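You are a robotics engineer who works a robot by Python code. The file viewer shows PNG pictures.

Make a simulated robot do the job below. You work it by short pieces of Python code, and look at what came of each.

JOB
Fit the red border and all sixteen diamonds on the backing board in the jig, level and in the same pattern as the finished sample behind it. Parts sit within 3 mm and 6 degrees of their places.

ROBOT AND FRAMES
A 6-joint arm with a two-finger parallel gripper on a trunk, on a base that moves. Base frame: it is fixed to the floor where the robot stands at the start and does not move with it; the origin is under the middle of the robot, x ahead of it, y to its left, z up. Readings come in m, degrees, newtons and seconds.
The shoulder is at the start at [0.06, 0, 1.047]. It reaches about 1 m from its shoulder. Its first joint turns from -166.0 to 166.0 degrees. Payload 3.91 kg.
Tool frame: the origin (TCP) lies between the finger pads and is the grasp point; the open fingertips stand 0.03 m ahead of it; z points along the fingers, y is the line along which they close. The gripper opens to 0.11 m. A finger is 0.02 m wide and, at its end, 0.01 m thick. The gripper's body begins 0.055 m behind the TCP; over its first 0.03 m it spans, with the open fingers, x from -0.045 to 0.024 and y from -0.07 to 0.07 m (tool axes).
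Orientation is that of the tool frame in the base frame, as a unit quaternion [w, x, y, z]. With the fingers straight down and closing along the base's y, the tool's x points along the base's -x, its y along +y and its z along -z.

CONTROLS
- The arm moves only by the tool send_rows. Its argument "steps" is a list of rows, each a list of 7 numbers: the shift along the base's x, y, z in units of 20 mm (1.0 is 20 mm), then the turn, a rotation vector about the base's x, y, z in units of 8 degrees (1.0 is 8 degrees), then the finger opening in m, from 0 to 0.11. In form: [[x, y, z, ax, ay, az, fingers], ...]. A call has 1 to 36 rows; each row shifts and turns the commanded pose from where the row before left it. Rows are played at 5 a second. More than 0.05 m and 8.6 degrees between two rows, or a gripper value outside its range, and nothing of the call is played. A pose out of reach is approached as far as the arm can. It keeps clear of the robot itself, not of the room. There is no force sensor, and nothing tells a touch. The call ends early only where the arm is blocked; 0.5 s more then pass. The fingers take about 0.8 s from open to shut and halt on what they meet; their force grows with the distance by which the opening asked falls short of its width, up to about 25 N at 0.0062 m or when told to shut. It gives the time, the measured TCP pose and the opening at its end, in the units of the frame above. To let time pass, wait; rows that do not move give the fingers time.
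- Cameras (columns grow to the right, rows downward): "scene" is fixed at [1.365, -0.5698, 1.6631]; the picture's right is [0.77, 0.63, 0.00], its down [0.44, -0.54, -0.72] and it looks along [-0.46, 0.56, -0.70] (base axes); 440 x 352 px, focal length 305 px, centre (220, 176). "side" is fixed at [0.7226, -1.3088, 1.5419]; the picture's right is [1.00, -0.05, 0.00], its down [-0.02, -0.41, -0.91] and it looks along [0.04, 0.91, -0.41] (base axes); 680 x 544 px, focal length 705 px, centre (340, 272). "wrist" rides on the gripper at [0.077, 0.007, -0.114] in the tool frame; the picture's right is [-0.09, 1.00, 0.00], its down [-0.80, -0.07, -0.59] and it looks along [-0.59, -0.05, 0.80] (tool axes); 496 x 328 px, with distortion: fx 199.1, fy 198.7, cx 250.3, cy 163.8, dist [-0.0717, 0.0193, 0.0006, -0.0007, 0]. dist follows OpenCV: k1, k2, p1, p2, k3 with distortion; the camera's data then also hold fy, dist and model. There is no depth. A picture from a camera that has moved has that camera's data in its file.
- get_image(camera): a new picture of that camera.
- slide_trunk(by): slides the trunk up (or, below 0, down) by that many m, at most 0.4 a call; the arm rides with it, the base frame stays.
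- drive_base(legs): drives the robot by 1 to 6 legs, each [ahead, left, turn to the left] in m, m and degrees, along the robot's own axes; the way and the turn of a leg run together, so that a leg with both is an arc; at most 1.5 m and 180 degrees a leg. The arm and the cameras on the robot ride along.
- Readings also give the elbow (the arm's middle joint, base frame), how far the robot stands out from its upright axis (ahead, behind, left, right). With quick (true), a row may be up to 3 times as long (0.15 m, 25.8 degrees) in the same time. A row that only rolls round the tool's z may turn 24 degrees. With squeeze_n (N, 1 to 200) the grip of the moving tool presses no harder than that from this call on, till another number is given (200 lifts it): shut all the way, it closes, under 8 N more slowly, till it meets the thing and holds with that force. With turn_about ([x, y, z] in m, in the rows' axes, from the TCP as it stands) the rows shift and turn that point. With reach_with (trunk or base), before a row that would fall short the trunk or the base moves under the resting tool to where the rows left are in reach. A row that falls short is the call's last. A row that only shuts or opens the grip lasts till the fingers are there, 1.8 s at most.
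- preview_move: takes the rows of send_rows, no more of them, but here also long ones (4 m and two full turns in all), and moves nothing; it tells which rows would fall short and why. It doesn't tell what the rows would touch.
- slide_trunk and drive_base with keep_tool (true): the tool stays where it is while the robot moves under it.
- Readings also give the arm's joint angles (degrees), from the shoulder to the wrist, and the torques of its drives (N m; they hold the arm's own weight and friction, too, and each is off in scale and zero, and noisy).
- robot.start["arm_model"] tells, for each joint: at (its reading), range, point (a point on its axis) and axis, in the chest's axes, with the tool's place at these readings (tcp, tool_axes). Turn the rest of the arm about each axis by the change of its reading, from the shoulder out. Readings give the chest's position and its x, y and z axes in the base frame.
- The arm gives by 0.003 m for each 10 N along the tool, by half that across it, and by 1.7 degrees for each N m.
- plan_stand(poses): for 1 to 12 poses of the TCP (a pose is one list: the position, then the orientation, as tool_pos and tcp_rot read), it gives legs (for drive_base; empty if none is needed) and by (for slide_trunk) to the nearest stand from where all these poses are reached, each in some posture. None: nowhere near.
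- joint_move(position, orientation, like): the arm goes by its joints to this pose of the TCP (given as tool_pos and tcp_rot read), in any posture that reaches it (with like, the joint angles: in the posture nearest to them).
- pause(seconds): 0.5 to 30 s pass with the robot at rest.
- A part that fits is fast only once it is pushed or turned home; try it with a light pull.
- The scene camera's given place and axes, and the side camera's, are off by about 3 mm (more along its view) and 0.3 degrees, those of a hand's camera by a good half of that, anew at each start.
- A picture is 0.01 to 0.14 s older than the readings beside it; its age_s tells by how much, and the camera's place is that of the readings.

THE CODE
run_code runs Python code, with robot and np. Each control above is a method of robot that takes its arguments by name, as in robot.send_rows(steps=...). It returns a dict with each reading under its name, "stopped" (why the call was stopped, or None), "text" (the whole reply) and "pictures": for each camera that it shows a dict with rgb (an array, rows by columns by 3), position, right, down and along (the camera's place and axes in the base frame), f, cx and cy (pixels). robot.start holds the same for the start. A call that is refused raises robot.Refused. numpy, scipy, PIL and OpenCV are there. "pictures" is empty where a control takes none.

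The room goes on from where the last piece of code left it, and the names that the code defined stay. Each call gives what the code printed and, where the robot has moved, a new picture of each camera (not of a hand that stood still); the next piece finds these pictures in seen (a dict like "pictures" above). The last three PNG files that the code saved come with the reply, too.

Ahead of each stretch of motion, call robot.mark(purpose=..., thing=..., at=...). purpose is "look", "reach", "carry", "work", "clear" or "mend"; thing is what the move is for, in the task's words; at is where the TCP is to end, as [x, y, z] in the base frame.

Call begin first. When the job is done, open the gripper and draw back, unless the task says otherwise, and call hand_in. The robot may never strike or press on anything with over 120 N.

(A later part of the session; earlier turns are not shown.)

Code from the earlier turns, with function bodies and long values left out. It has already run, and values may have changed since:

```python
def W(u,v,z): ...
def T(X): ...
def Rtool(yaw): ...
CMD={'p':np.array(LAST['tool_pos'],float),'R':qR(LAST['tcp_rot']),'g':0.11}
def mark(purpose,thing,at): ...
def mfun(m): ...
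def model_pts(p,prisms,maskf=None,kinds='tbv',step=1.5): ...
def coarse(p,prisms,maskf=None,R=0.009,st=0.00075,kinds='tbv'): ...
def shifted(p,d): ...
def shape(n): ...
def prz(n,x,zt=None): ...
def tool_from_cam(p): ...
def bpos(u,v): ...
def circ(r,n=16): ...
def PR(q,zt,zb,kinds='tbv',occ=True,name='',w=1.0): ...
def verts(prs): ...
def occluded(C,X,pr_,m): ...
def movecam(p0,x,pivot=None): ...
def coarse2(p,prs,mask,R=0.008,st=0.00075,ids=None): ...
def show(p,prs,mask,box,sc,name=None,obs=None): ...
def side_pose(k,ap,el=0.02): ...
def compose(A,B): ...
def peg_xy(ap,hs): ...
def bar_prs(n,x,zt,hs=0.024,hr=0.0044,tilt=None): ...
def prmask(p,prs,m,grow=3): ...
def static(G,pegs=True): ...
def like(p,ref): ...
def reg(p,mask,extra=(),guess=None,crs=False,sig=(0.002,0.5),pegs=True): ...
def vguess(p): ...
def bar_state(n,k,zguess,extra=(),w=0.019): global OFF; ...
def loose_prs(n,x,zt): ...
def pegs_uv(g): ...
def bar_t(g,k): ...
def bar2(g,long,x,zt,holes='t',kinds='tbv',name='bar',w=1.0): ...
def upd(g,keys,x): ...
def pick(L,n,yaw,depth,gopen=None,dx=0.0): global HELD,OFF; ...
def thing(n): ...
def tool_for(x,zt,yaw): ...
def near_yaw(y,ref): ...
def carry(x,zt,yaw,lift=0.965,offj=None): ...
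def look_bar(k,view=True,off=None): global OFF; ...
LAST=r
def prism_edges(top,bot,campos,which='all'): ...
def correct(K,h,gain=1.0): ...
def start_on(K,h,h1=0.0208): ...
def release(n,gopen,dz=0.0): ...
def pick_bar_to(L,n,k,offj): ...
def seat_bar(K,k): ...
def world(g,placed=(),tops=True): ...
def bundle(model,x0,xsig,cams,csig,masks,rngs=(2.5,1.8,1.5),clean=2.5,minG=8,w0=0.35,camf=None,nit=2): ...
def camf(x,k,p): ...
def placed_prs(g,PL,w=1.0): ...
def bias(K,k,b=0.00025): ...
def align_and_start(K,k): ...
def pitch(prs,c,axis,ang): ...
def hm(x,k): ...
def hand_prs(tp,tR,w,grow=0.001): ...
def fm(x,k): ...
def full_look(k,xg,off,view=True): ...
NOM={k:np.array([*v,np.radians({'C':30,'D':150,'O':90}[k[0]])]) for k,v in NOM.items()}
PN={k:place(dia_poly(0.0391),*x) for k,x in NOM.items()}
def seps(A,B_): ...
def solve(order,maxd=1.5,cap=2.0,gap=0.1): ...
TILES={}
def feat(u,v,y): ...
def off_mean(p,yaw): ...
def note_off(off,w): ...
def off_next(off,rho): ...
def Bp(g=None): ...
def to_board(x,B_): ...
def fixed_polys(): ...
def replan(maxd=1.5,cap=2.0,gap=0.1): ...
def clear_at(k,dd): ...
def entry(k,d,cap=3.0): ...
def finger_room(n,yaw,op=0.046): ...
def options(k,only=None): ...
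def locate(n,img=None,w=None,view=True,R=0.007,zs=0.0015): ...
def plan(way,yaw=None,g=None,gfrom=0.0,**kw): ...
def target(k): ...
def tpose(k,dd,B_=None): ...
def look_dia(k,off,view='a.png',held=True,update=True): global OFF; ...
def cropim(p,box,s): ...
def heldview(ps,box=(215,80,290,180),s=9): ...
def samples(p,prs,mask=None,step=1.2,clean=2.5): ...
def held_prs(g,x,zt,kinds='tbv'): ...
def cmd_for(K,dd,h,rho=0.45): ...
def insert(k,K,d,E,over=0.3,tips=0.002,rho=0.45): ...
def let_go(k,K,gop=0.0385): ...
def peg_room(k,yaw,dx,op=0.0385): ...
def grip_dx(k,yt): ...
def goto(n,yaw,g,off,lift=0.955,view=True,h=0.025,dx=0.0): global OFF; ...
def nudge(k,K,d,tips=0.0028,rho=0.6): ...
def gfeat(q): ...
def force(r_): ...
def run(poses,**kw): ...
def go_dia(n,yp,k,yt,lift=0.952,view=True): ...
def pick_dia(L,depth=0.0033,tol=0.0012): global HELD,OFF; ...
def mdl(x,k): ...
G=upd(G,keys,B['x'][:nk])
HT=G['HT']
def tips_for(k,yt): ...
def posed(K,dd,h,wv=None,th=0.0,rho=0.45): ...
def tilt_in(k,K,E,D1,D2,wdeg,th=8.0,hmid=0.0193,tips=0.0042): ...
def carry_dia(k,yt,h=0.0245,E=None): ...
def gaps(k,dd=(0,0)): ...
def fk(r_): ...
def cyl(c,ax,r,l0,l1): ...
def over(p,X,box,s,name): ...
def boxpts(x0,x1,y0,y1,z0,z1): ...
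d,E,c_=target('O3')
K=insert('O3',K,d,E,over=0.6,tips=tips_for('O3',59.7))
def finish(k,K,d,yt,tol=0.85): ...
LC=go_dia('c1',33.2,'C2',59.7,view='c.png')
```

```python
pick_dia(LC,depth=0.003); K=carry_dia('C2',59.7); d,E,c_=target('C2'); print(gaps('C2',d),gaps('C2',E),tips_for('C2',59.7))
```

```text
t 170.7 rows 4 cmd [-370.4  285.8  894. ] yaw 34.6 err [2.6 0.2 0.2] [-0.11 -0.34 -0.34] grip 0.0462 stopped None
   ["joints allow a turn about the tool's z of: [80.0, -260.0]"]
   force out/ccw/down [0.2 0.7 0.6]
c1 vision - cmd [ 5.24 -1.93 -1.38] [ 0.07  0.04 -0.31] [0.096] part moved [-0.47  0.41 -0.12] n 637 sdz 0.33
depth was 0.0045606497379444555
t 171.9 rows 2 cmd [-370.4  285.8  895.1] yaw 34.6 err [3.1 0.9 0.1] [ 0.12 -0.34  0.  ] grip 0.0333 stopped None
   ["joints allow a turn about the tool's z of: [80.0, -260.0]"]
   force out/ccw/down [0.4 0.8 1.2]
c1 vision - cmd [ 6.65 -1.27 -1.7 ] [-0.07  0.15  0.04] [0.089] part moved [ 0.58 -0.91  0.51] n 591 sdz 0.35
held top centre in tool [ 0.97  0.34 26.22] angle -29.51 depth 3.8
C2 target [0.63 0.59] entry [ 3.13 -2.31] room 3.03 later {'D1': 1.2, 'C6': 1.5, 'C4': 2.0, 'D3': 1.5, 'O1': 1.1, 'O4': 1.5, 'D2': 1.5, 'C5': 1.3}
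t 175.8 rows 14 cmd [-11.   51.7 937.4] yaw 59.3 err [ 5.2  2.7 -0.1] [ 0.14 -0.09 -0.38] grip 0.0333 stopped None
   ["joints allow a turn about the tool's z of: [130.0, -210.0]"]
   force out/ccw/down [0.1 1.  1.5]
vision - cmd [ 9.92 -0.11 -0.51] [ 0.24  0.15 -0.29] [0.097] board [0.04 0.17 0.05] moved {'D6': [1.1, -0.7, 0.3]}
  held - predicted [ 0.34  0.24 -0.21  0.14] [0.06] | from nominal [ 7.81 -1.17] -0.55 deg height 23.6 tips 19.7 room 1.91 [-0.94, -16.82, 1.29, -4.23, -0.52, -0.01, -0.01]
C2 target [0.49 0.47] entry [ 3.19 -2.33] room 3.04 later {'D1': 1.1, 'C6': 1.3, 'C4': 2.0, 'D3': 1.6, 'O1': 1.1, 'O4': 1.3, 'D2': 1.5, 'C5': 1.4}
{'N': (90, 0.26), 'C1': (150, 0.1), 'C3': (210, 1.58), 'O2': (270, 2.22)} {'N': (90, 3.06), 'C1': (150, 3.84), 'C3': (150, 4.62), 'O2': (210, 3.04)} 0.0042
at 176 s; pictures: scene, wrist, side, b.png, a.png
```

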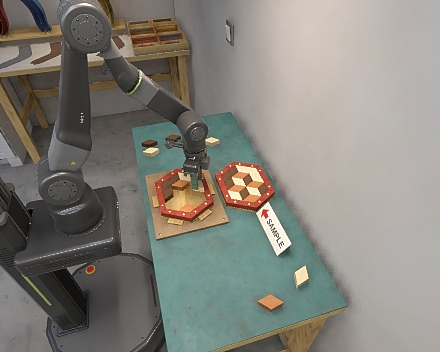

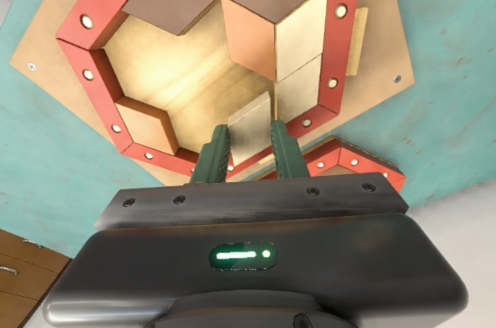

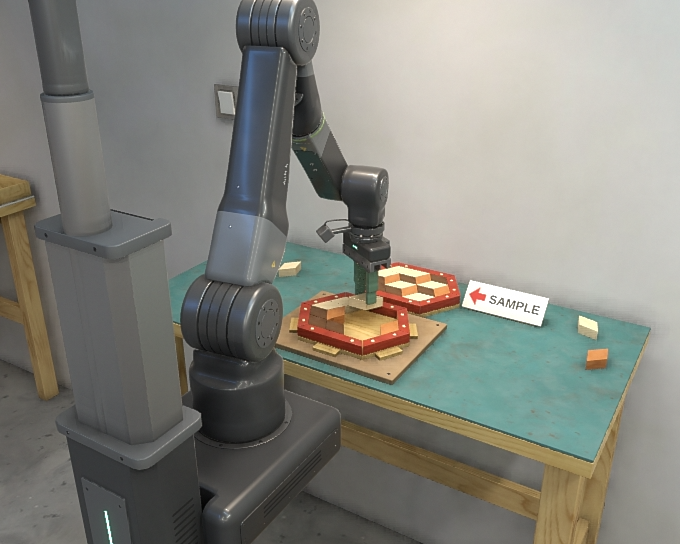

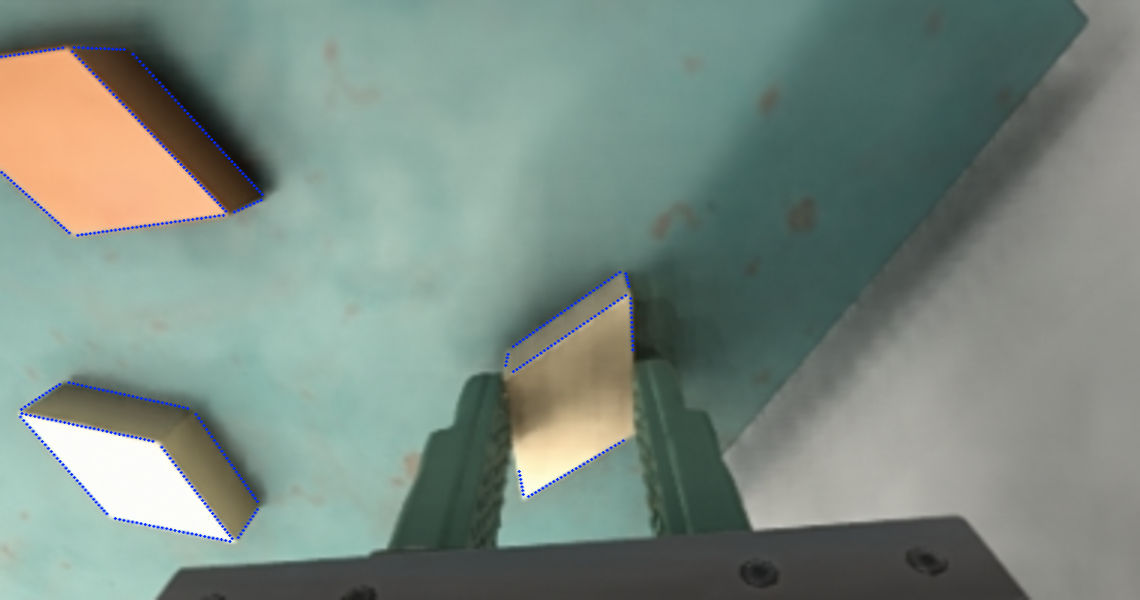

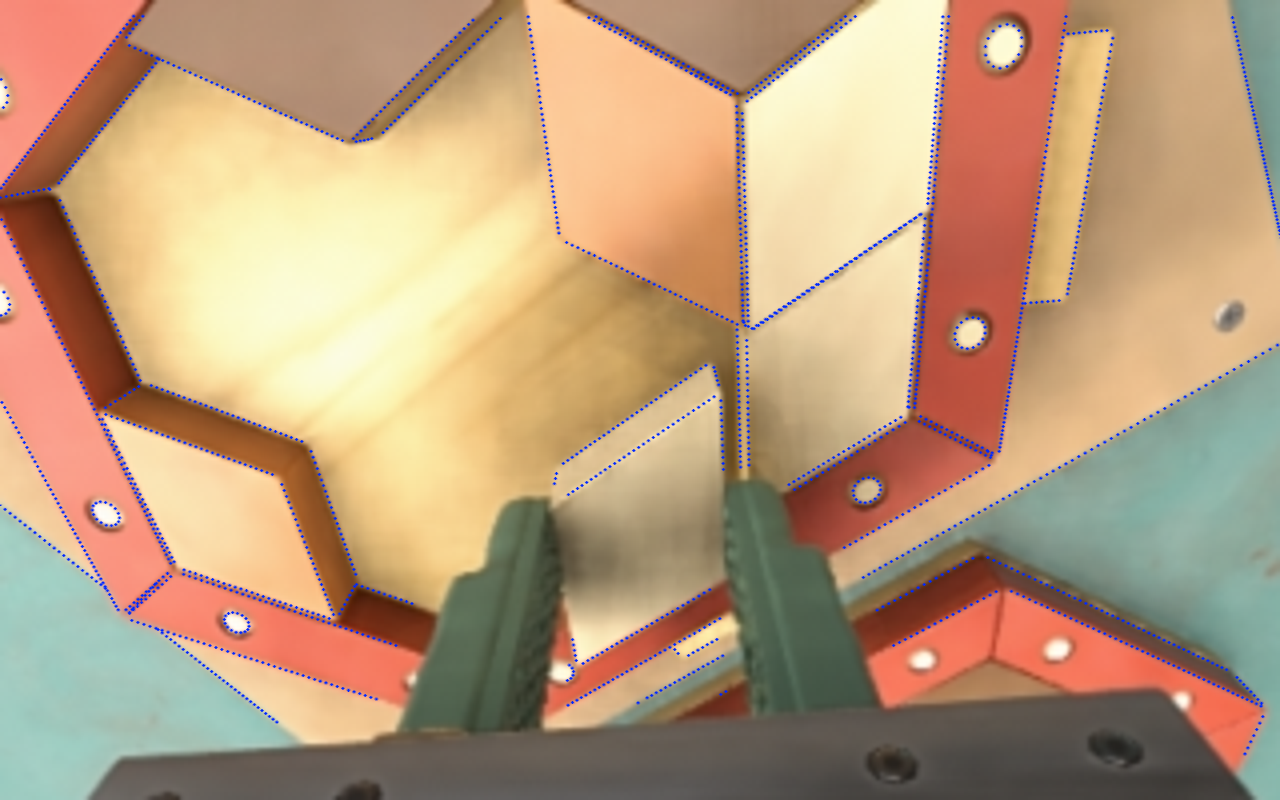

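```python
d=np.array([-0.2,0.6]); E=np.array([3.6,-2.4]); print(clear_at('C2',E))
K=insert('C2',K,d,E,over=0.4,tips=tips_for('C2',59.7)); K2=finish('C2',K,d,59.7)
```

```text
[3.13325789]
t 177.1 rows 5 cmd [-16.9  54.2 921.4] yaw 59.9 err [2.2 1.7 1.8] [-0.22 -0.05 -0.21] grip 0.0333 stopped None
   ["joints allow a turn about the tool's z of: [130.0, -210.0]"]
   force out/ccw/down [1.5 0.3 0.4]
vision - cmd [ 6.66 -1.25  0.42] [ 0.02  0.1  -0.04] [0.091] board [-0.06  0.1   0.06] moved {'NW': [-0.4, 0.2, 0.1], 'D6': [0.5, -0.3, 0.3]}
  held - predicted [ 0.45  0.24 -0.17  0.11] [0.07] | from nominal [-1.14  0.09] 0.25 deg height 8.5 tips 4.6 room -1.12 [-0.69, -17.68, 1.32, -5.49, -0.52, -0.3, -0.17]
t 177.4 rows 1 cmd [-15.4  54.7 920.9] yaw 59.9 err [0.6 1.3 2.2] [-0.25  0.06 -0.21] grip 0.0333 stopped None
   ["joints allow a turn about the tool's z of: [130.0, -210.0]"]
   force out/ccw/down [ 3.7 -1.1  2.1]
vision - cmd [ 5.08 -1.73  0.83] [ 0.03  0.1  -0.03] [0.085] board [-0.05  0.06  0.03] moved {'D6': [0.3, -0.3, -0.4]}
  held - predicted [ 0.46  0.24 -0.17  0.11] [0.066] | from nominal [-1.15  0.13] 0.26 deg height 8.5 tips 4.6 room -1.15 [-0.11, -17.54, 1.45, -6.08, -0.83, -0.85, -0.18]
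t 178.2 rows 1 cmd [-15.4  54.7 920.9] yaw 59.9 err [2.5 2.4 0.8] [-0.28  0.17 -0.21] grip 0.0383 stopped None
   ["joints allow a turn about the tool's z of: [130.0, -210.0]"]
   force out/ccw/down [ 0.1  0.1 -0.1]
vision - cmd [6.19 0.21 0.07] [-0.05  0.09 -0.08] [0.089] board [-0.19  0.25 -0.12] moved {'C2': [0.8, -0.4, -0.6]}
C2 lies at [-0.35 -0.27 -0.35]
at 178 s; pictures: scene, wrist, side, a.png, b.png
```

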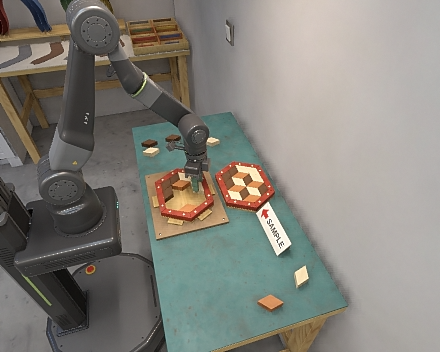

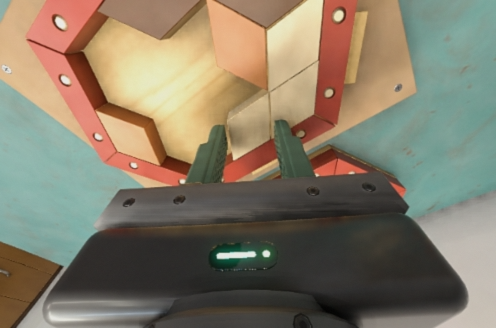

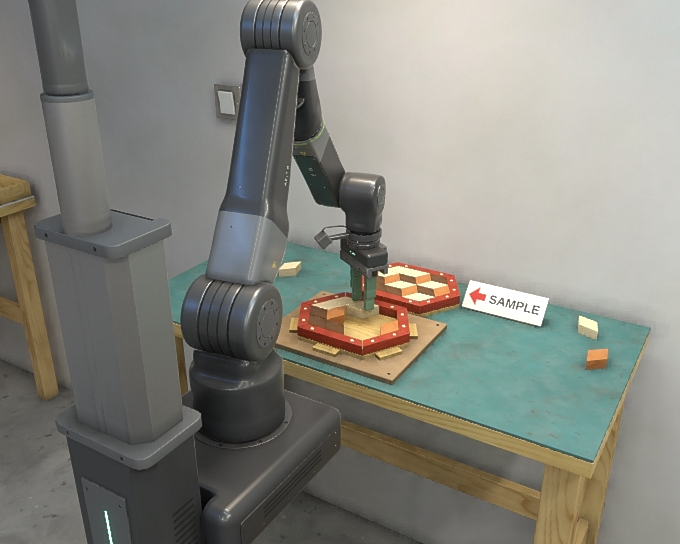

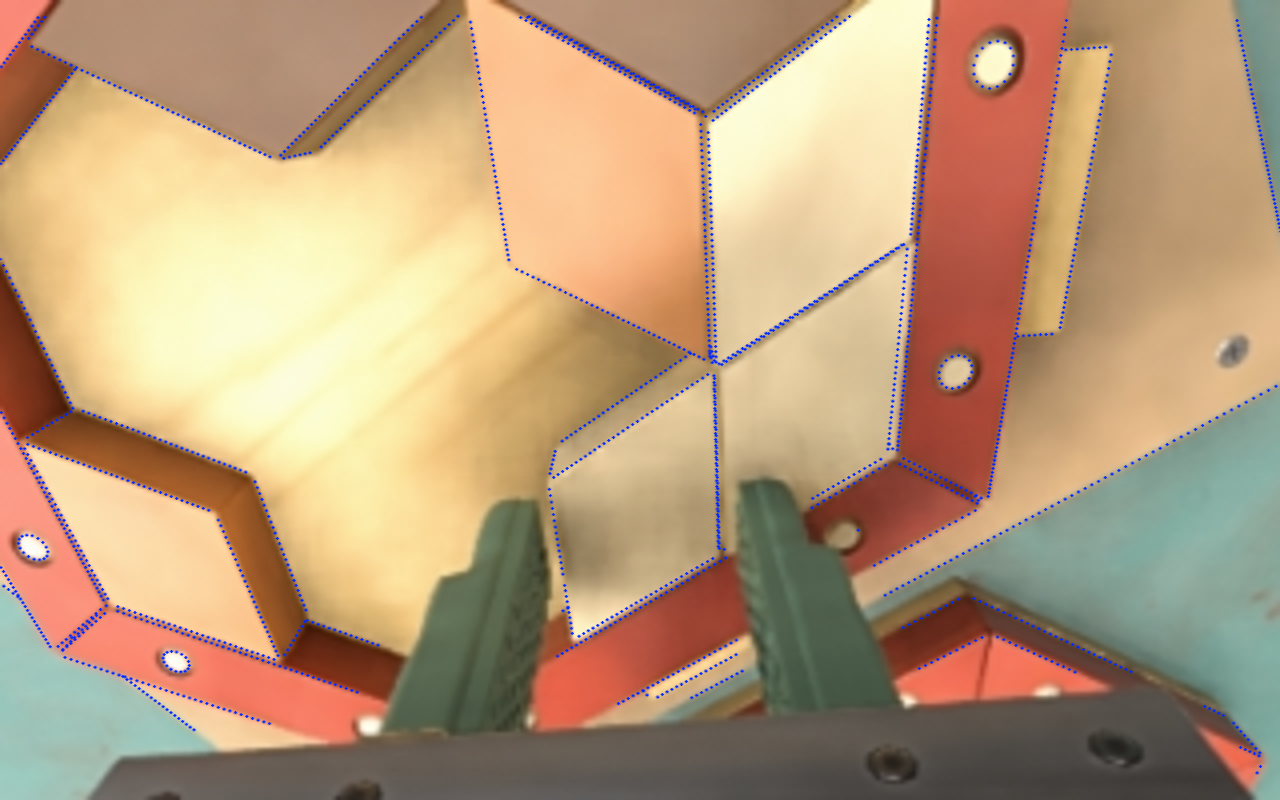

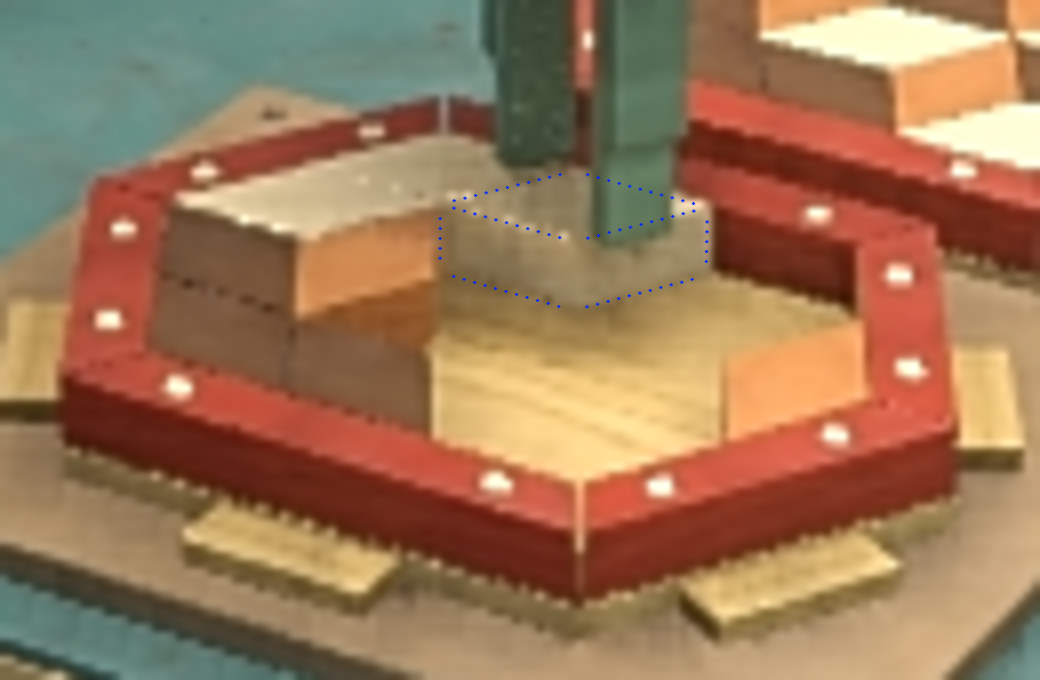

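```python
TILES['C1'][:2]=NOM['C1'][:2]+[-0.0006,0.0002]
K2=look_dia('C2',K2['off'],held=False,view=None)
print({k:((v-NOM[k])*[1000,1000,57.3]).round(2) for k,v in TILES.items()})
d,E,c_=target('D1')
for t in (5,10,20,30,35,38,41,44): 
    e=d-t*np.array([0.5,0.866]); print(t,e.round(1),clear_at('D1',e).round(2),gaps('D1',e))
```

```text
vision - cmd [6.26 0.17 0.1 ] [-0.03  0.12 -0.08] [0.081] board [-0.1   0.13 -0.07] moved {}
{'C1': array([-0.6 ,  0.2 , -0.52]), 'C3': array([ 0.36,  0.66, -0.11]), 'D5': array([-0.68,  0.2 ,  0.32]), 'D4': array([-0.51,  0.45, -0.04]), 'D6': array([ 0.27, -0.66, -0.18]), 'O2': array([ 0.02, -0.62, -0.12]), 'O3': array([ 0.21, -0.18,  0.46]), 'C2': array([-0.24, -0.3 , -0.4 ])}
D1 target [0.1  0.35] entry [-0.2  -0.15] room 1.24 later {'C6': 1.2, 'C4': 2.0, 'D3': 1.8, 'O1': 1.1, 'O4': 1.2, 'D2': 1.4, 'C5': 1.2}
5 [-2.4 -4. ] [0.93] {'N': (90, 5.07), 'NE': (30, 5.23), 'O3': (330, 1.3), 'C2': (150, 0.93)}
10 [-4.9 -8.3] [0.93] {'O3': (330, 1.3), 'C2': (150, 0.93)}
20 [ -9.9 -17. ] [0.93] {'O3': (330, 1.3), 'C2': (150, 0.93)}
30 [-14.9 -25.6] [0.93] {'O3': (330, 1.3), 'C2': (150, 0.93)}
35 [-17.4 -30. ] [0.93] {'O3': (330, 1.3), 'C2': (150, 0.93)}
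38 [-18.9 -32.6] [0.93] {'O3': (330, 1.3), 'C2': (150, 0.93)}
41 [-20.4 -35.2] [0.93] {'O3': (30, 1.4), 'C2': (150, 0.93)}
44 [-21.9 -37.8] [3.53] {'O3': (30, 4.0), 'C2': (90, 3.53)}
at 178 s; pictures: none, as the robot has not moved
```

```python
print(PN['D1']*1000)
def clear3(k,X,FX=None,per=False):
    """X: (...,3) du,dv mm, ang deg -> separating-axis clearance in mm"""
    FX=FX or fixed_polys(); X=np.atleast_2d(X); P0=(PN[k]-NOM[k][:2])*1000; a_=np.radians(X[:,2]); c_,s_=np.cos(a_)[:,None],np.sin(a_)[:,None]
    Pm=np.stack([c_*P0[:,0]-s_*P0[:,1],s_*P0[:,0]+c_*P0[:,1]],-1)+NOM[k][:2]*1000+X[:,None,:2]
    def nrm(P):
        e=np.roll(P,-1,-2)-P; n=np.stack([e[...,1],-e[...,0]],-1); return n/np.linalg.norm(n,axis=-1,keepdims=True)
    Nm=nrm(Pm); out={}
    for q,Q in FX.items():
        Q=Q*1000; Nq=nrm(Q); N=np.concatenate([Nm,np.broadcast_to(Nq,(len(X),)+Nq.shape)],1)
        a1=np.einsum('ijk,ilk->ijl',N,Pm); a2=N@Q.T
        out[q]=np.maximum(a2.min(2)-a1.max(2),a1.min(2)-a2.max(2)).max(1)
    return out if per else np.min(list(out.values()),0)
def search3(k,FX,R=30,A=30,cap=3.2):
    g=np.arange(-R,R+.1,0.5); best=[]
    for a_ in np.arange(-A,A+1,5):
        X=np.stack(np.meshgrid(g,g,[a_]),-1).reshape(-1,3); c_=clear3(k,X,FX); sc=np.minimum(c_,cap)-0.01*np.hypot(X[:,0],X[:,1]); i=np.argmax(sc); best.append((X[i].tolist(),round(c_[i],2)))
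    return best
FX=fixed_polys(); rem,dd_,ee_,cl_=replan()
for k,dk in zip(rem,dd_):
    print(k,dk.round(2),[b for b in search3(k,FX) if b[1]>1.0]); FX=dict(FX); FX[k]=PN[k]+dk/1000
```

```text
[[20.675      68.89232087]
 [40.225      35.03072758]
 [79.325      35.03072758]
 [59.775      68.89232087]]
D1 [0.1  0.35] [([-5.5, -14.5, -30.0], np.float64(3.26)), ([-6.0, -13.0, -25.0], np.float64(3.3)), ([-7.0, -12.5, -20.0], np.float64(3.26)), ([-16.5, -30.0, -15.0], np.float64(3.05)), ([-3.0, -5.5, -10.0], np.float64(1.66)), ([-6.5, -11.5, -5.0], np.float64(1.33)), ([0.0, 0.0, 0.0], np.float64(1.09)), ([-2.5, -4.5, 5.0], np.float64(1.26)), ([-6.0, -10.5, 10.0], np.float64(1.71)), ([-18.0, -29.5, 15.0], np.float64(3.29)), ([-7.5, -13.0, 20.0], np.float64(3.25)), ([-8.0, -12.0, 25.0], np.float64(3.41)), ([-9.5, -12.5, 30.0], np.float64(3.36))]
C6 [ 0.24 -1.22] [([-9.5, 12.5, -30.0], np.float64(3.34)), ([-8.0, 12.0, -25.0], np.float64(3.38)), ([-6.5, 11.5, -20.0], np.float64(3.41)), ([-17.5, 28.5, -15.0], np.float64(3.3)), ([-18.0, 30.0, -10.0], np.float64(2.16)), ([-2.5, 4.5, -5.0], np.float64(1.52)), ([-0.5, 1.0, 0.0], np.float64(1.42)), ([-2.0, 3.5, 5.0], np.float64(1.5)), ([-4.0, 7.0, 10.0], np.float64(1.86)), ([-16.0, 30.0, 15.0], np.float64(3.22)), ([-6.5, 11.0, 20.0], np.float64(3.27)), ([-6.5, 13.0, 25.0], np.float64(3.52)), ([-5.5, 14.5, 30.0], np.float64(3.29))]
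C4 [1.25 0.73] [([-17.5, -1.0, -30.0], np.float64(3.25)), ([-16.0, -1.5, -25.0], np.float64(3.27)), ([-14.5, -2.0, -20.0], np.float64(3.49)), ([-12.5, -2.5, -15.0], np.float64(3.49)), ([-10.0, -2.5, -10.0], np.float64(3.37)), ([-7.5, -2.5, -5.0], np.float64(3.36)), ([-4.5, -2.5, 0.0], np.float64(3.5)), ([-6.0, -5.0, 5.0], np.float64(3.52)), ([-7.0, -7.0, 10.0], np.float64(3.29)), ([-8.0, -9.5, 15.0], np.float64(3.2)), ([-9.0, -11.5, 20.0], np.float64(3.5)), ([-9.5, -13.0, 25.0], np.float64(3.32)), ([-9.5, -14.5, 30.0], np.float64(3.23))]
D3 [ 1.04 -0.42] [([-1.0, 0.0, 0.0], np.float64(1.51)), ([-30.0, -1.5, 5.0], np.float64(2.22)), ([-29.0, -2.5, 10.0], np.float64(2.57)), ([-29.5, -3.5, 15.0], np.float64(3.06)), ([-27.5, -4.0, 20.0], np.float64(3.19)), ([-26.5, -4.5, 25.0], np.float64(3.32)), ([-25.0, -4.5, 30.0], np.float64(3.3))]
O1 [0.69 0.69] [([-17.5, -21.5, -30.0], np.float64(3.25)), ([-18.5, -23.5, -25.0], np.float64(3.22)), ([-19.5, -25.5, -20.0], np.float64(3.31)), ([-20.5, -28.5, -15.0], np.float64(3.29)), ([-20.0, -29.5, -10.0], np.float64(2.49)), ([-18.0, -29.0, -5.0], np.float64(1.8)), ([-3.0, -6.0, 0.0], np.float64(1.08))]
O4 [ 1.5 -0.4] [([-0.5, 1.5, 0.0], np.float64(1.15)), ([-18.0, 29.0, 5.0], np.float64(1.77)), ([-20.0, 29.5, 10.0], np.float64(2.6)), ([-20.5, 28.0, 15.0], np.float64(3.21)), ([-19.0, 24.5, 20.0], np.float64(3.24)), ([-18.0, 22.5, 25.0], np.float64(3.27)), ([-17.0, 20.5, 30.0], np.float64(3.21))]
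D2 [0.   0.31] [([1.0, -1.0, 0.0], np.float64(1.11))]
C5 [0. 0.] [([1.0, 0.0, 0.0], np.float64(1.09))]
at 178 s; pictures: none, as the robot has not moved
```

```python
def carry3(k,yt,E3,h=0.0245):
    t=tpose(k,E3[:2]); t=np.array(t,float); t[2]+=np.radians(E3[2]); yt=np.radians(yt+E3[2]); yaw=yt+(t[2]-HELD['ang']-yt+np.pi/2)%np.pi-np.pi/2
    carry(t,G['zb']+h+HT,yaw,lift=0.958,offj=off_mean(W(t[0],t[1],0.9),yaw))
    K=look_dia(k,off_mean(CMD['p'],yaw)); note_off(K['off'],0.6); print('room now',clear3(k,[*K['d'],np.degrees(K['a'])]).round(2)); return K
def pose3(K,X,h,rho=0.45):
    yaw=CMD['yaw']-K['a']+np.radians(X[2]); p=cmd_for(K,X[:2],h,rho); R=Rtool(yaw)
    p=p+CMD['R'].apply(HELD['c'])-R.apply(HELD['c'])+off_mean(CMD['p'],CMD['yaw'])-off_mean(p,yaw)
    return dict(p=p,R=R,yaw=yaw,g=CMD['g'])
def turn_in(k,K,way,tips=0.0042,rho=0.45):
    """way: entry pose, then poses (du,dv,deg) up to the final one"""
    way=[np.array(w,float) for w in way]; hf=K['h']-K['tips']+tips; n=len(way)-1
    P=[pose3(K,way[0],min(K['h'],0.0215)),pose3(K,way[0],0.018),pose3(K,way[0],0.0135)]
    P+=[pose3(K,w,0.0135+(hf-0.0135)*min(1,(i+1)/max(n-1,1))) for i,w in enumerate(way[1:])]
    o0=off_mean(CMD['p'],CMD['yaw']); mark('carry',thing(HELD['n']),P[-1]['p']); run(P)
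    return look_dia(k,off_mean(CMD['p'],CMD['yaw'])+rho*(K['off']-o0))
def finish(k,K,d,yt,opn=None,tol=0.85):
    """opn: direction (deg) of the open side; an offset away from it only packs the parts closer"""
    tp_=tips_for(k,yt)
    for i in range(2):
        f=force(LAST); e=K['d']-d; err=np.linalg.norm(e); touch=np.hypot(*f[:2])>2 and clear_at(k,K['d'])[0]<0.45
        if K['tips']>0.009 or f[2]>9: print('NOT IN'); return K
        ok=err<(1.15 if touch else tol)
        if opn is not None:
            o=np.array([np.cos(np.radians(opn)),np.sin(np.radians(opn))]); ok=ok or (e@o<0.3 and err<1.5 and np.linalg.norm(K['d'])<1.9)
        if ok and K['tips']<tp_+0.0018 and abs(K['a'])<0.03: return let_go(k,K)
        if i==0: K=nudge(k,K,d+(d-K['d'])/max(err,1e-6)*0.2,tips=tp_)
    print('CHECK'); return K
LC=go_dia('d5',54.4,'D1',119.7,view='c.png')
print(LC['x'],LC['F']['rms'],finger_room('d5',LC['yp']))
```

```text
t 181.6 rows 12 cmd [-349.3  -73.4  919. ] yaw 54.4 err [2.7 1.8 3.2] [ 0.    0.   -0.02] grip 0.0461 stopped None
   ["joints allow a turn about the tool's z of: [70.0, -260.0]"]
   force out/ccw/down [ 0.  -0.7 -0.4]
d5 vision - cmd [ 6.49 -0.36  1.13] [0.11 0.02 0.09] [0.106] part moved [-0.16  0.84  0.  ] n 205 sdz 0.70
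[-0.34377749 -0.07511305  1.47299266] [0.106] 0.01016859585058616
at 182 s; pictures: scene, wrist, side, c.png
```

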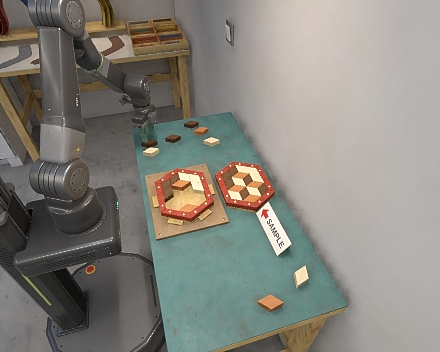

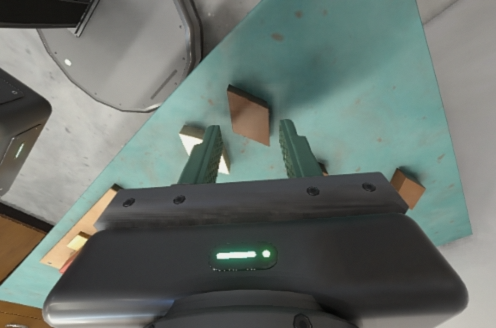

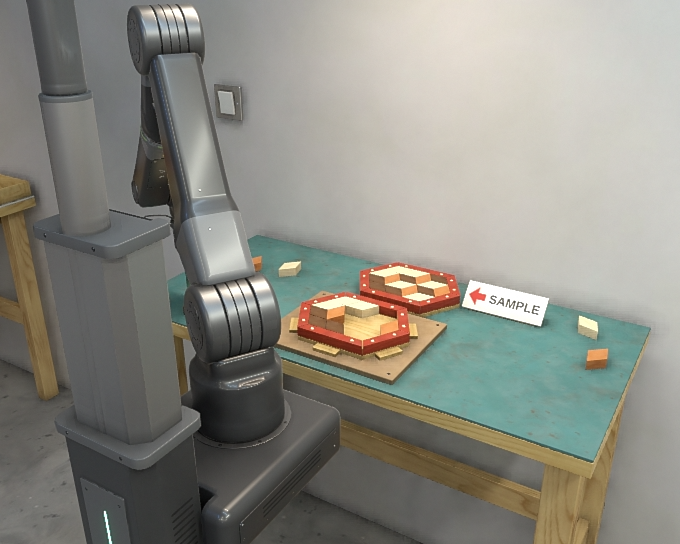

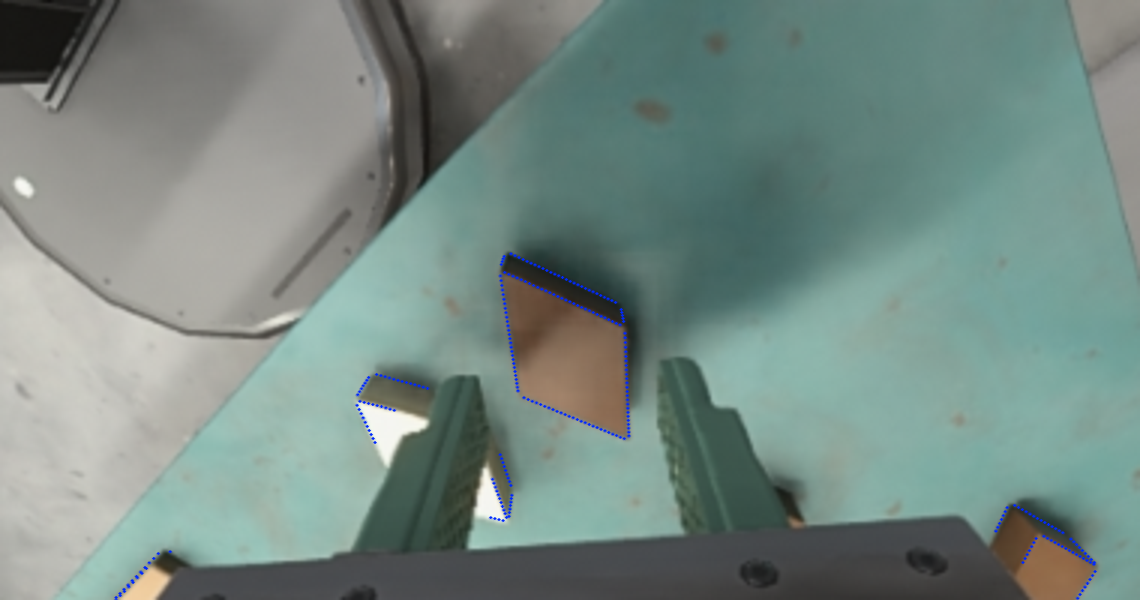

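```python
pick_dia(LC,depth=0.003); E3=np.array([-7.5,-13.3,-20.]); K=carry3('D1',119.7,E3); d,E,c_=target('D1')
for s in np.linspace(0,1,7): X=E3*(1-s)+np.r_[d,0]*s; print(X.round(1),{q:round(float(v[0]),2) for q,v in clear3('D1',X,per=True).items() if v[0]<6})
```

```text
t 182.7 rows 4 cmd [-349.9  -73.6  893.5] yaw 54.3 err [ 1.8  3.4 -0. ] [-0.11 -0.02  0.08] grip 0.0461 stopped None
   ["joints allow a turn about the tool's z of: [70.0, -260.0]"]
   force out/ccw/down [ 0.1  0.7 -0.7]
d5 vision - cmd [5.72 0.11 0.4 ] [-0.03  0.02  0.12] [0.093] part moved [-0.23  0.19  0.16] n 208 sdz 0.52
t 184.0 rows 1 cmd [-349.9  -73.6  893.5] yaw 54.3 err [2.  1.8 0.5] [-0.23 -0.04  0.08] grip 0.0333 stopped None
   ["joints allow a turn about the tool's z of: [70.0, -260.0]"]
   force out/ccw/down [-0.1 -0.4 -0.4]
d5 vision - cmd [ 6.19 -0.46  0.31] [-0.05  0.09  0.21] [0.088] part moved [-0.28  0.22  0.06] n 170 sdz 0.58
held top centre in tool [ 0.86 -0.19 26.64] angle 29.95 depth 3.4
t 187.7 rows 13 cmd [ 37.7  40.8 937.7] yaw 99.6 err [ 1.2  0.3 -0.1] [ 0.   0.  -0.1] grip 0.0333 stopped None
   ["joints allow a turn about the tool's z of: [180.0, -160.0]"]
   force out/ccw/down [-0.3  0.5  0.5]
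vision - cmd [ 6.07 -1.93 -1.14] [-0.09  0.1   0.06] [0.077] board [ 0.06  0.12 -0.04] moved {'D6': [-0.8, 0.6, -0.1]}
  held - predicted [-0.03  0.   -0.17  0.02] [0.109] | from nominal [ -6.72 -14.44] -20.06 deg height 22.8 tips 19.4 room -0.24 [-0.74, -16.48, 1.38, -4.74, -0.62, 0.11, -0.04]
room now [2.03]
D1 target [0.18 0.38] entry [-0.12 -0.12] room 1.20 later {'C6': 1.3, 'C4': 2.0, 'D3': 1.8, 'O1': 1.1, 'O4': 1.3, 'D2': 1.4, 'C5': 1.1}
[ -7.5 -13.3 -20. ] {'N': 5.5, 'O3': 3.26, 'C2': 3.27}
[ -6.2 -11.  -16.7] {'N': 4.53, 'O3': 2.64, 'C2': 2.62}
[ -4.9  -8.7 -13.3] {'N': 3.64, 'O3': 2.12, 'C2': 2.07}
[ -3.7  -6.5 -10. ] {'N': 2.83, 'O3': 1.72, 'C2': 1.64}
[-2.4 -4.2 -6.7] {'N': 2.1, 'NE': 4.28, 'O3': 1.42, 'C2': 1.31}
[-1.1 -1.9 -3.3] {'N': 1.43, 'NE': 2.51, 'O3': 1.25, 'C2': 1.3}
[0.2 0.4 0. ] {'N': 0.77, 'NE': 0.79, 'O3': 1.69, 'C2': 1.79}
at 188 s; pictures: scene, wrist, side, b.png, a.png
```

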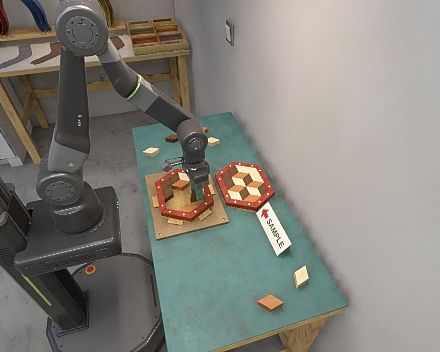

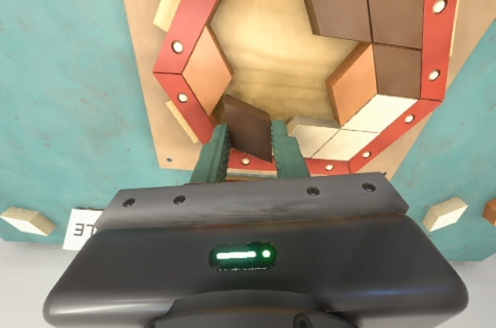

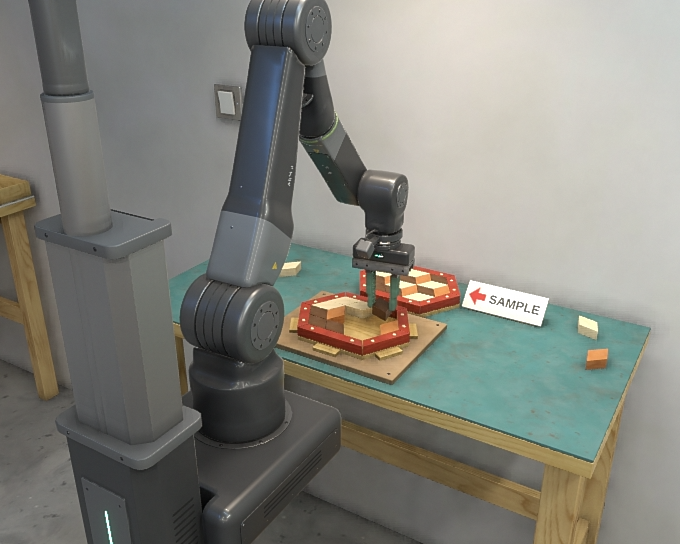

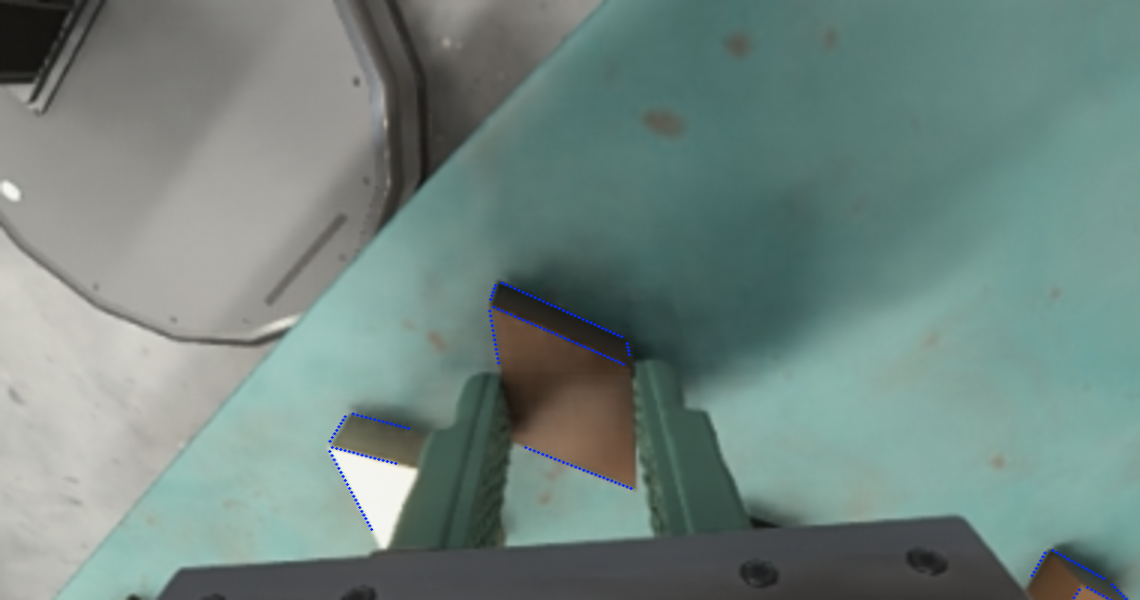

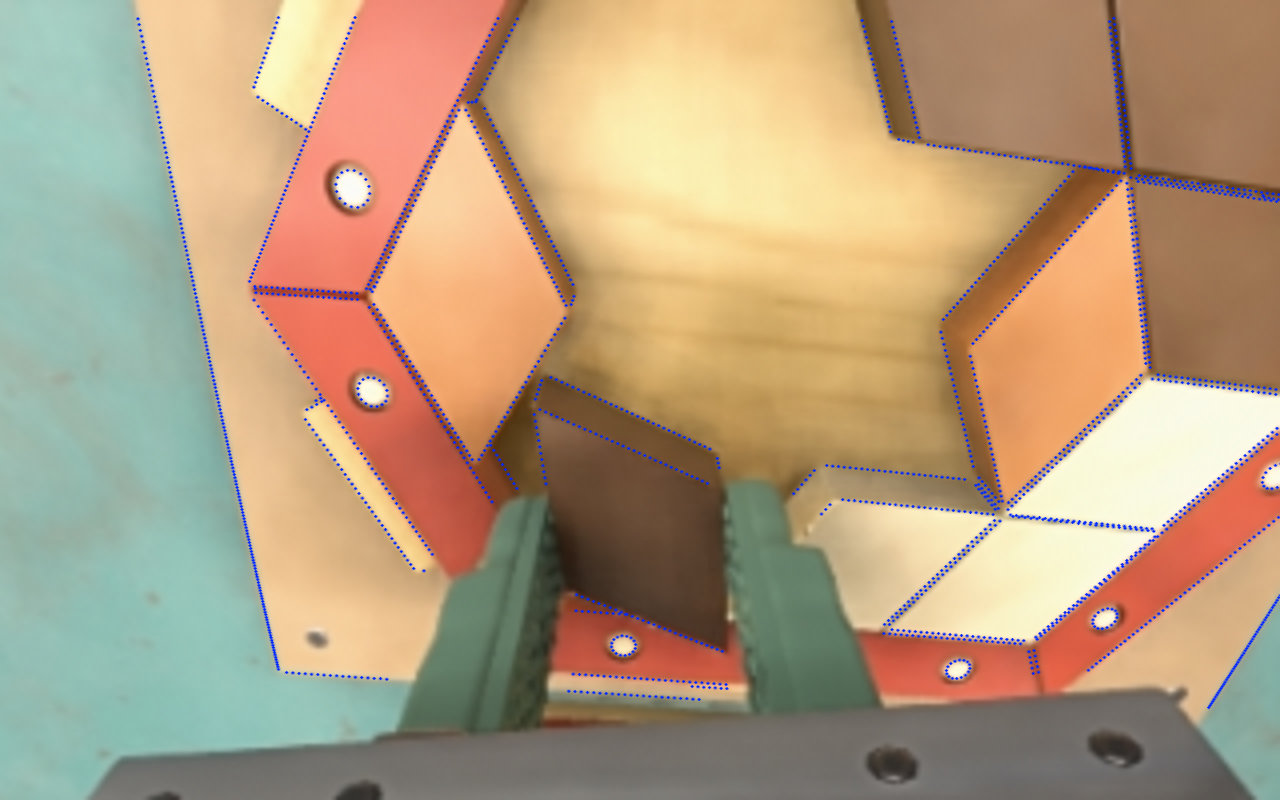

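```python
d=np.array([0.5,0.9]); Df=np.array([0.7,1.3,0])
K=turn_in('D1',K,[E3,E3*0.65+Df*0.35,E3*0.25+Df*0.75,Df],tips=tips_for('D1',119.7)); K2=finish('D1',K,d,119.7,opn=240)
```

```text
t 189.3 rows 6 cmd [ 45.7  55.7 922.1] yaw 119.6 err [1.5 0.1 0.2] [-0.16  0.01 -0.2 ] grip 0.0333 stopped None
   ["joints allow a turn about the tool's z of: [200.0, -140.0]"]
   force out/ccw/down [ 1.6  0.1 -0.5]
vision - cmd [ 5.27 -1.96 -0.78] [-0.18  0.1  -0.07] [0.08] board [ 0.11  0.   -0.03] moved {}
  held - predicted [ 0.02 -0.03 -0.07  0.02] [0.402] | from nominal [0.64 0.64] -0.03 deg height 7.5 tips 4.1 room 0.26 [-0.61, -18.52, 1.41, -5.34, -0.87, -0.35, -0.03]
t 190.0 rows 1 cmd [ 45.7  55.7 922.1] yaw 119.6 err [2.4 1.8 1.2] [-0.16  0.01 -0.2 ] grip 0.0383 stopped None
   ["joints allow a turn about the tool's z of: [200.0, -140.0]"]
   force out/ccw/down [ 0.   0.4 -0.3]
vision - cmd [ 5.47 -0.75 -0.33] [-0.14  0.08 -0.06] [0.074] board [0.06 0.01 0.  ] moved {'D1': [-0.3, -0.6, 0.1]}
D1 lies at [0.33 0.08 0.07]
at 190 s; pictures: scene, wrist, side, a.png, b.png
```

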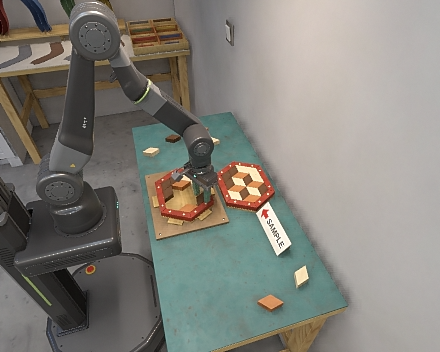

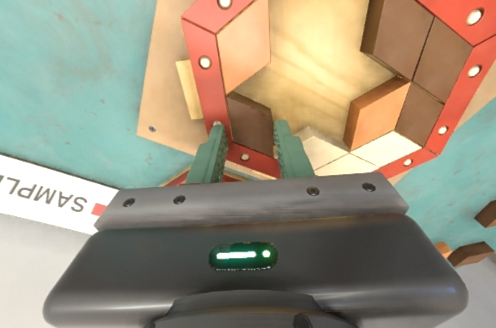

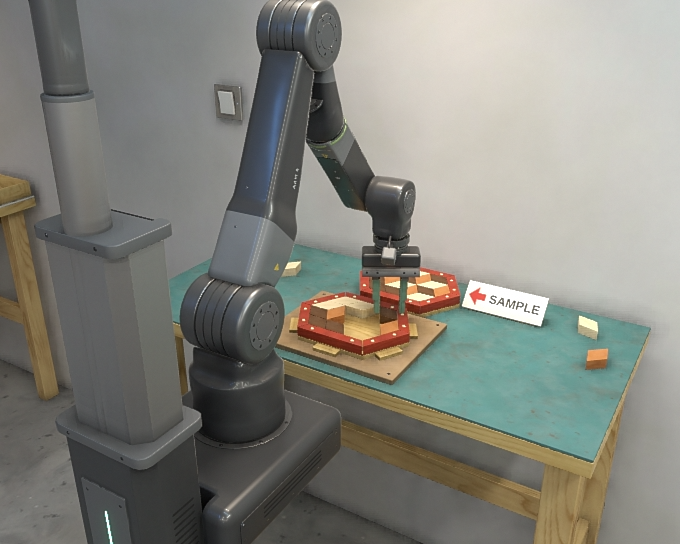

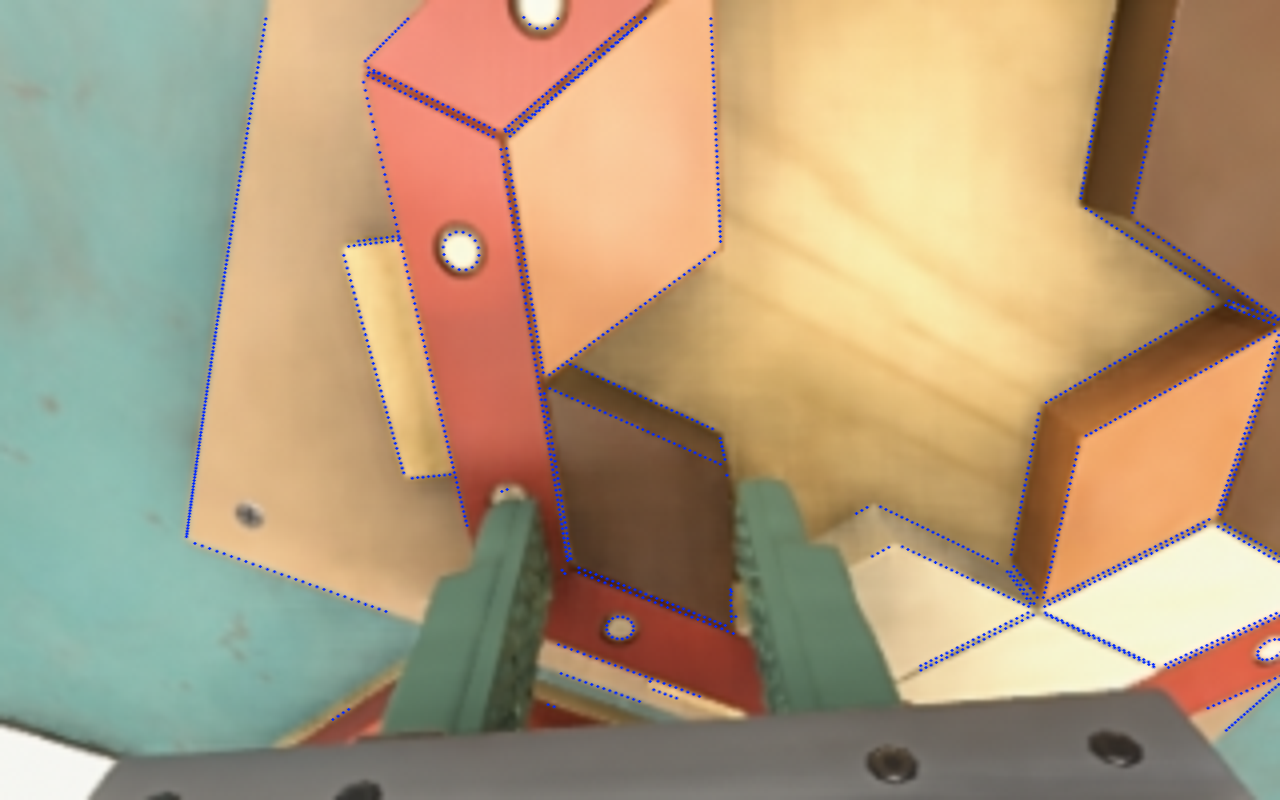

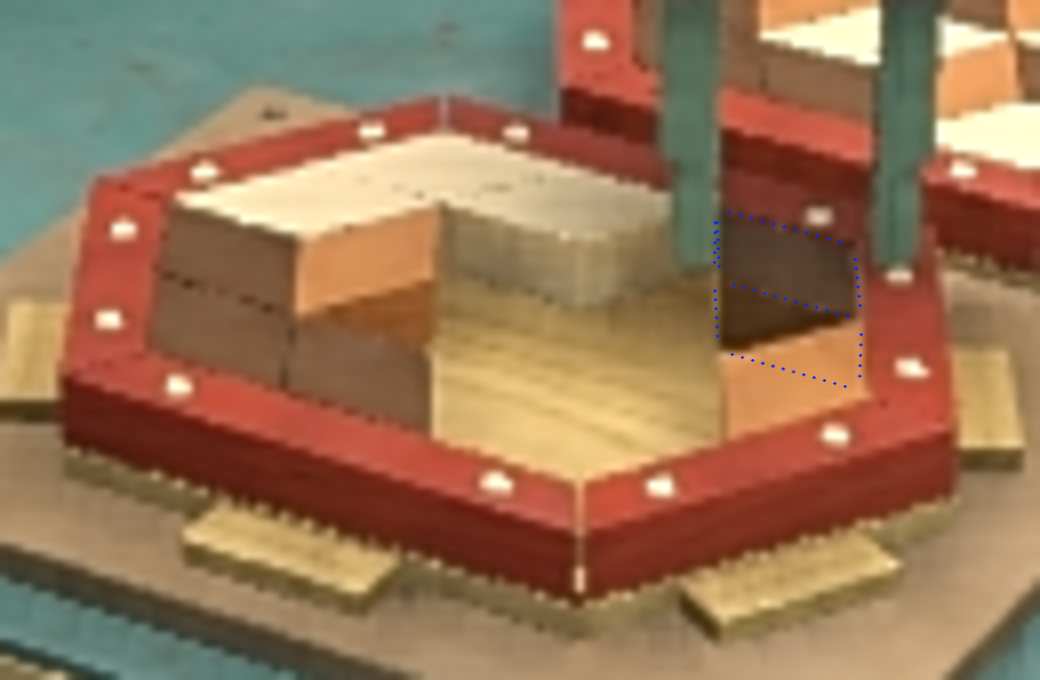

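```python
LC=go_dia('c6',103.4,'C6',179.7,lift=0.956,view='c.png')
print(LC['x'],LC['F']['rms'])
```

```text
t 193.7 rows 13 cmd [389.1 254.3 918.5] yaw 103.4 err [1.6 1.7 1.2] [0.22 0.29 0.05] grip 0.0463 stopped None
   ["joints allow a turn about the tool's z of: [210.0, -130.0]"]
   force out/ccw/down [-0.2  0.8  1. ]
c6 vision - cmd [ 3.5   3.1  -1.05] [-0.08 -0.06 -0.05] [0.052] part moved [-0.18 -0.14  0.91] n 132 sdz 0.69
[ 0.39383045  0.25454467 -0.79719336] [0.052]
at 194 s; pictures: scene, wrist, side, c.png
```

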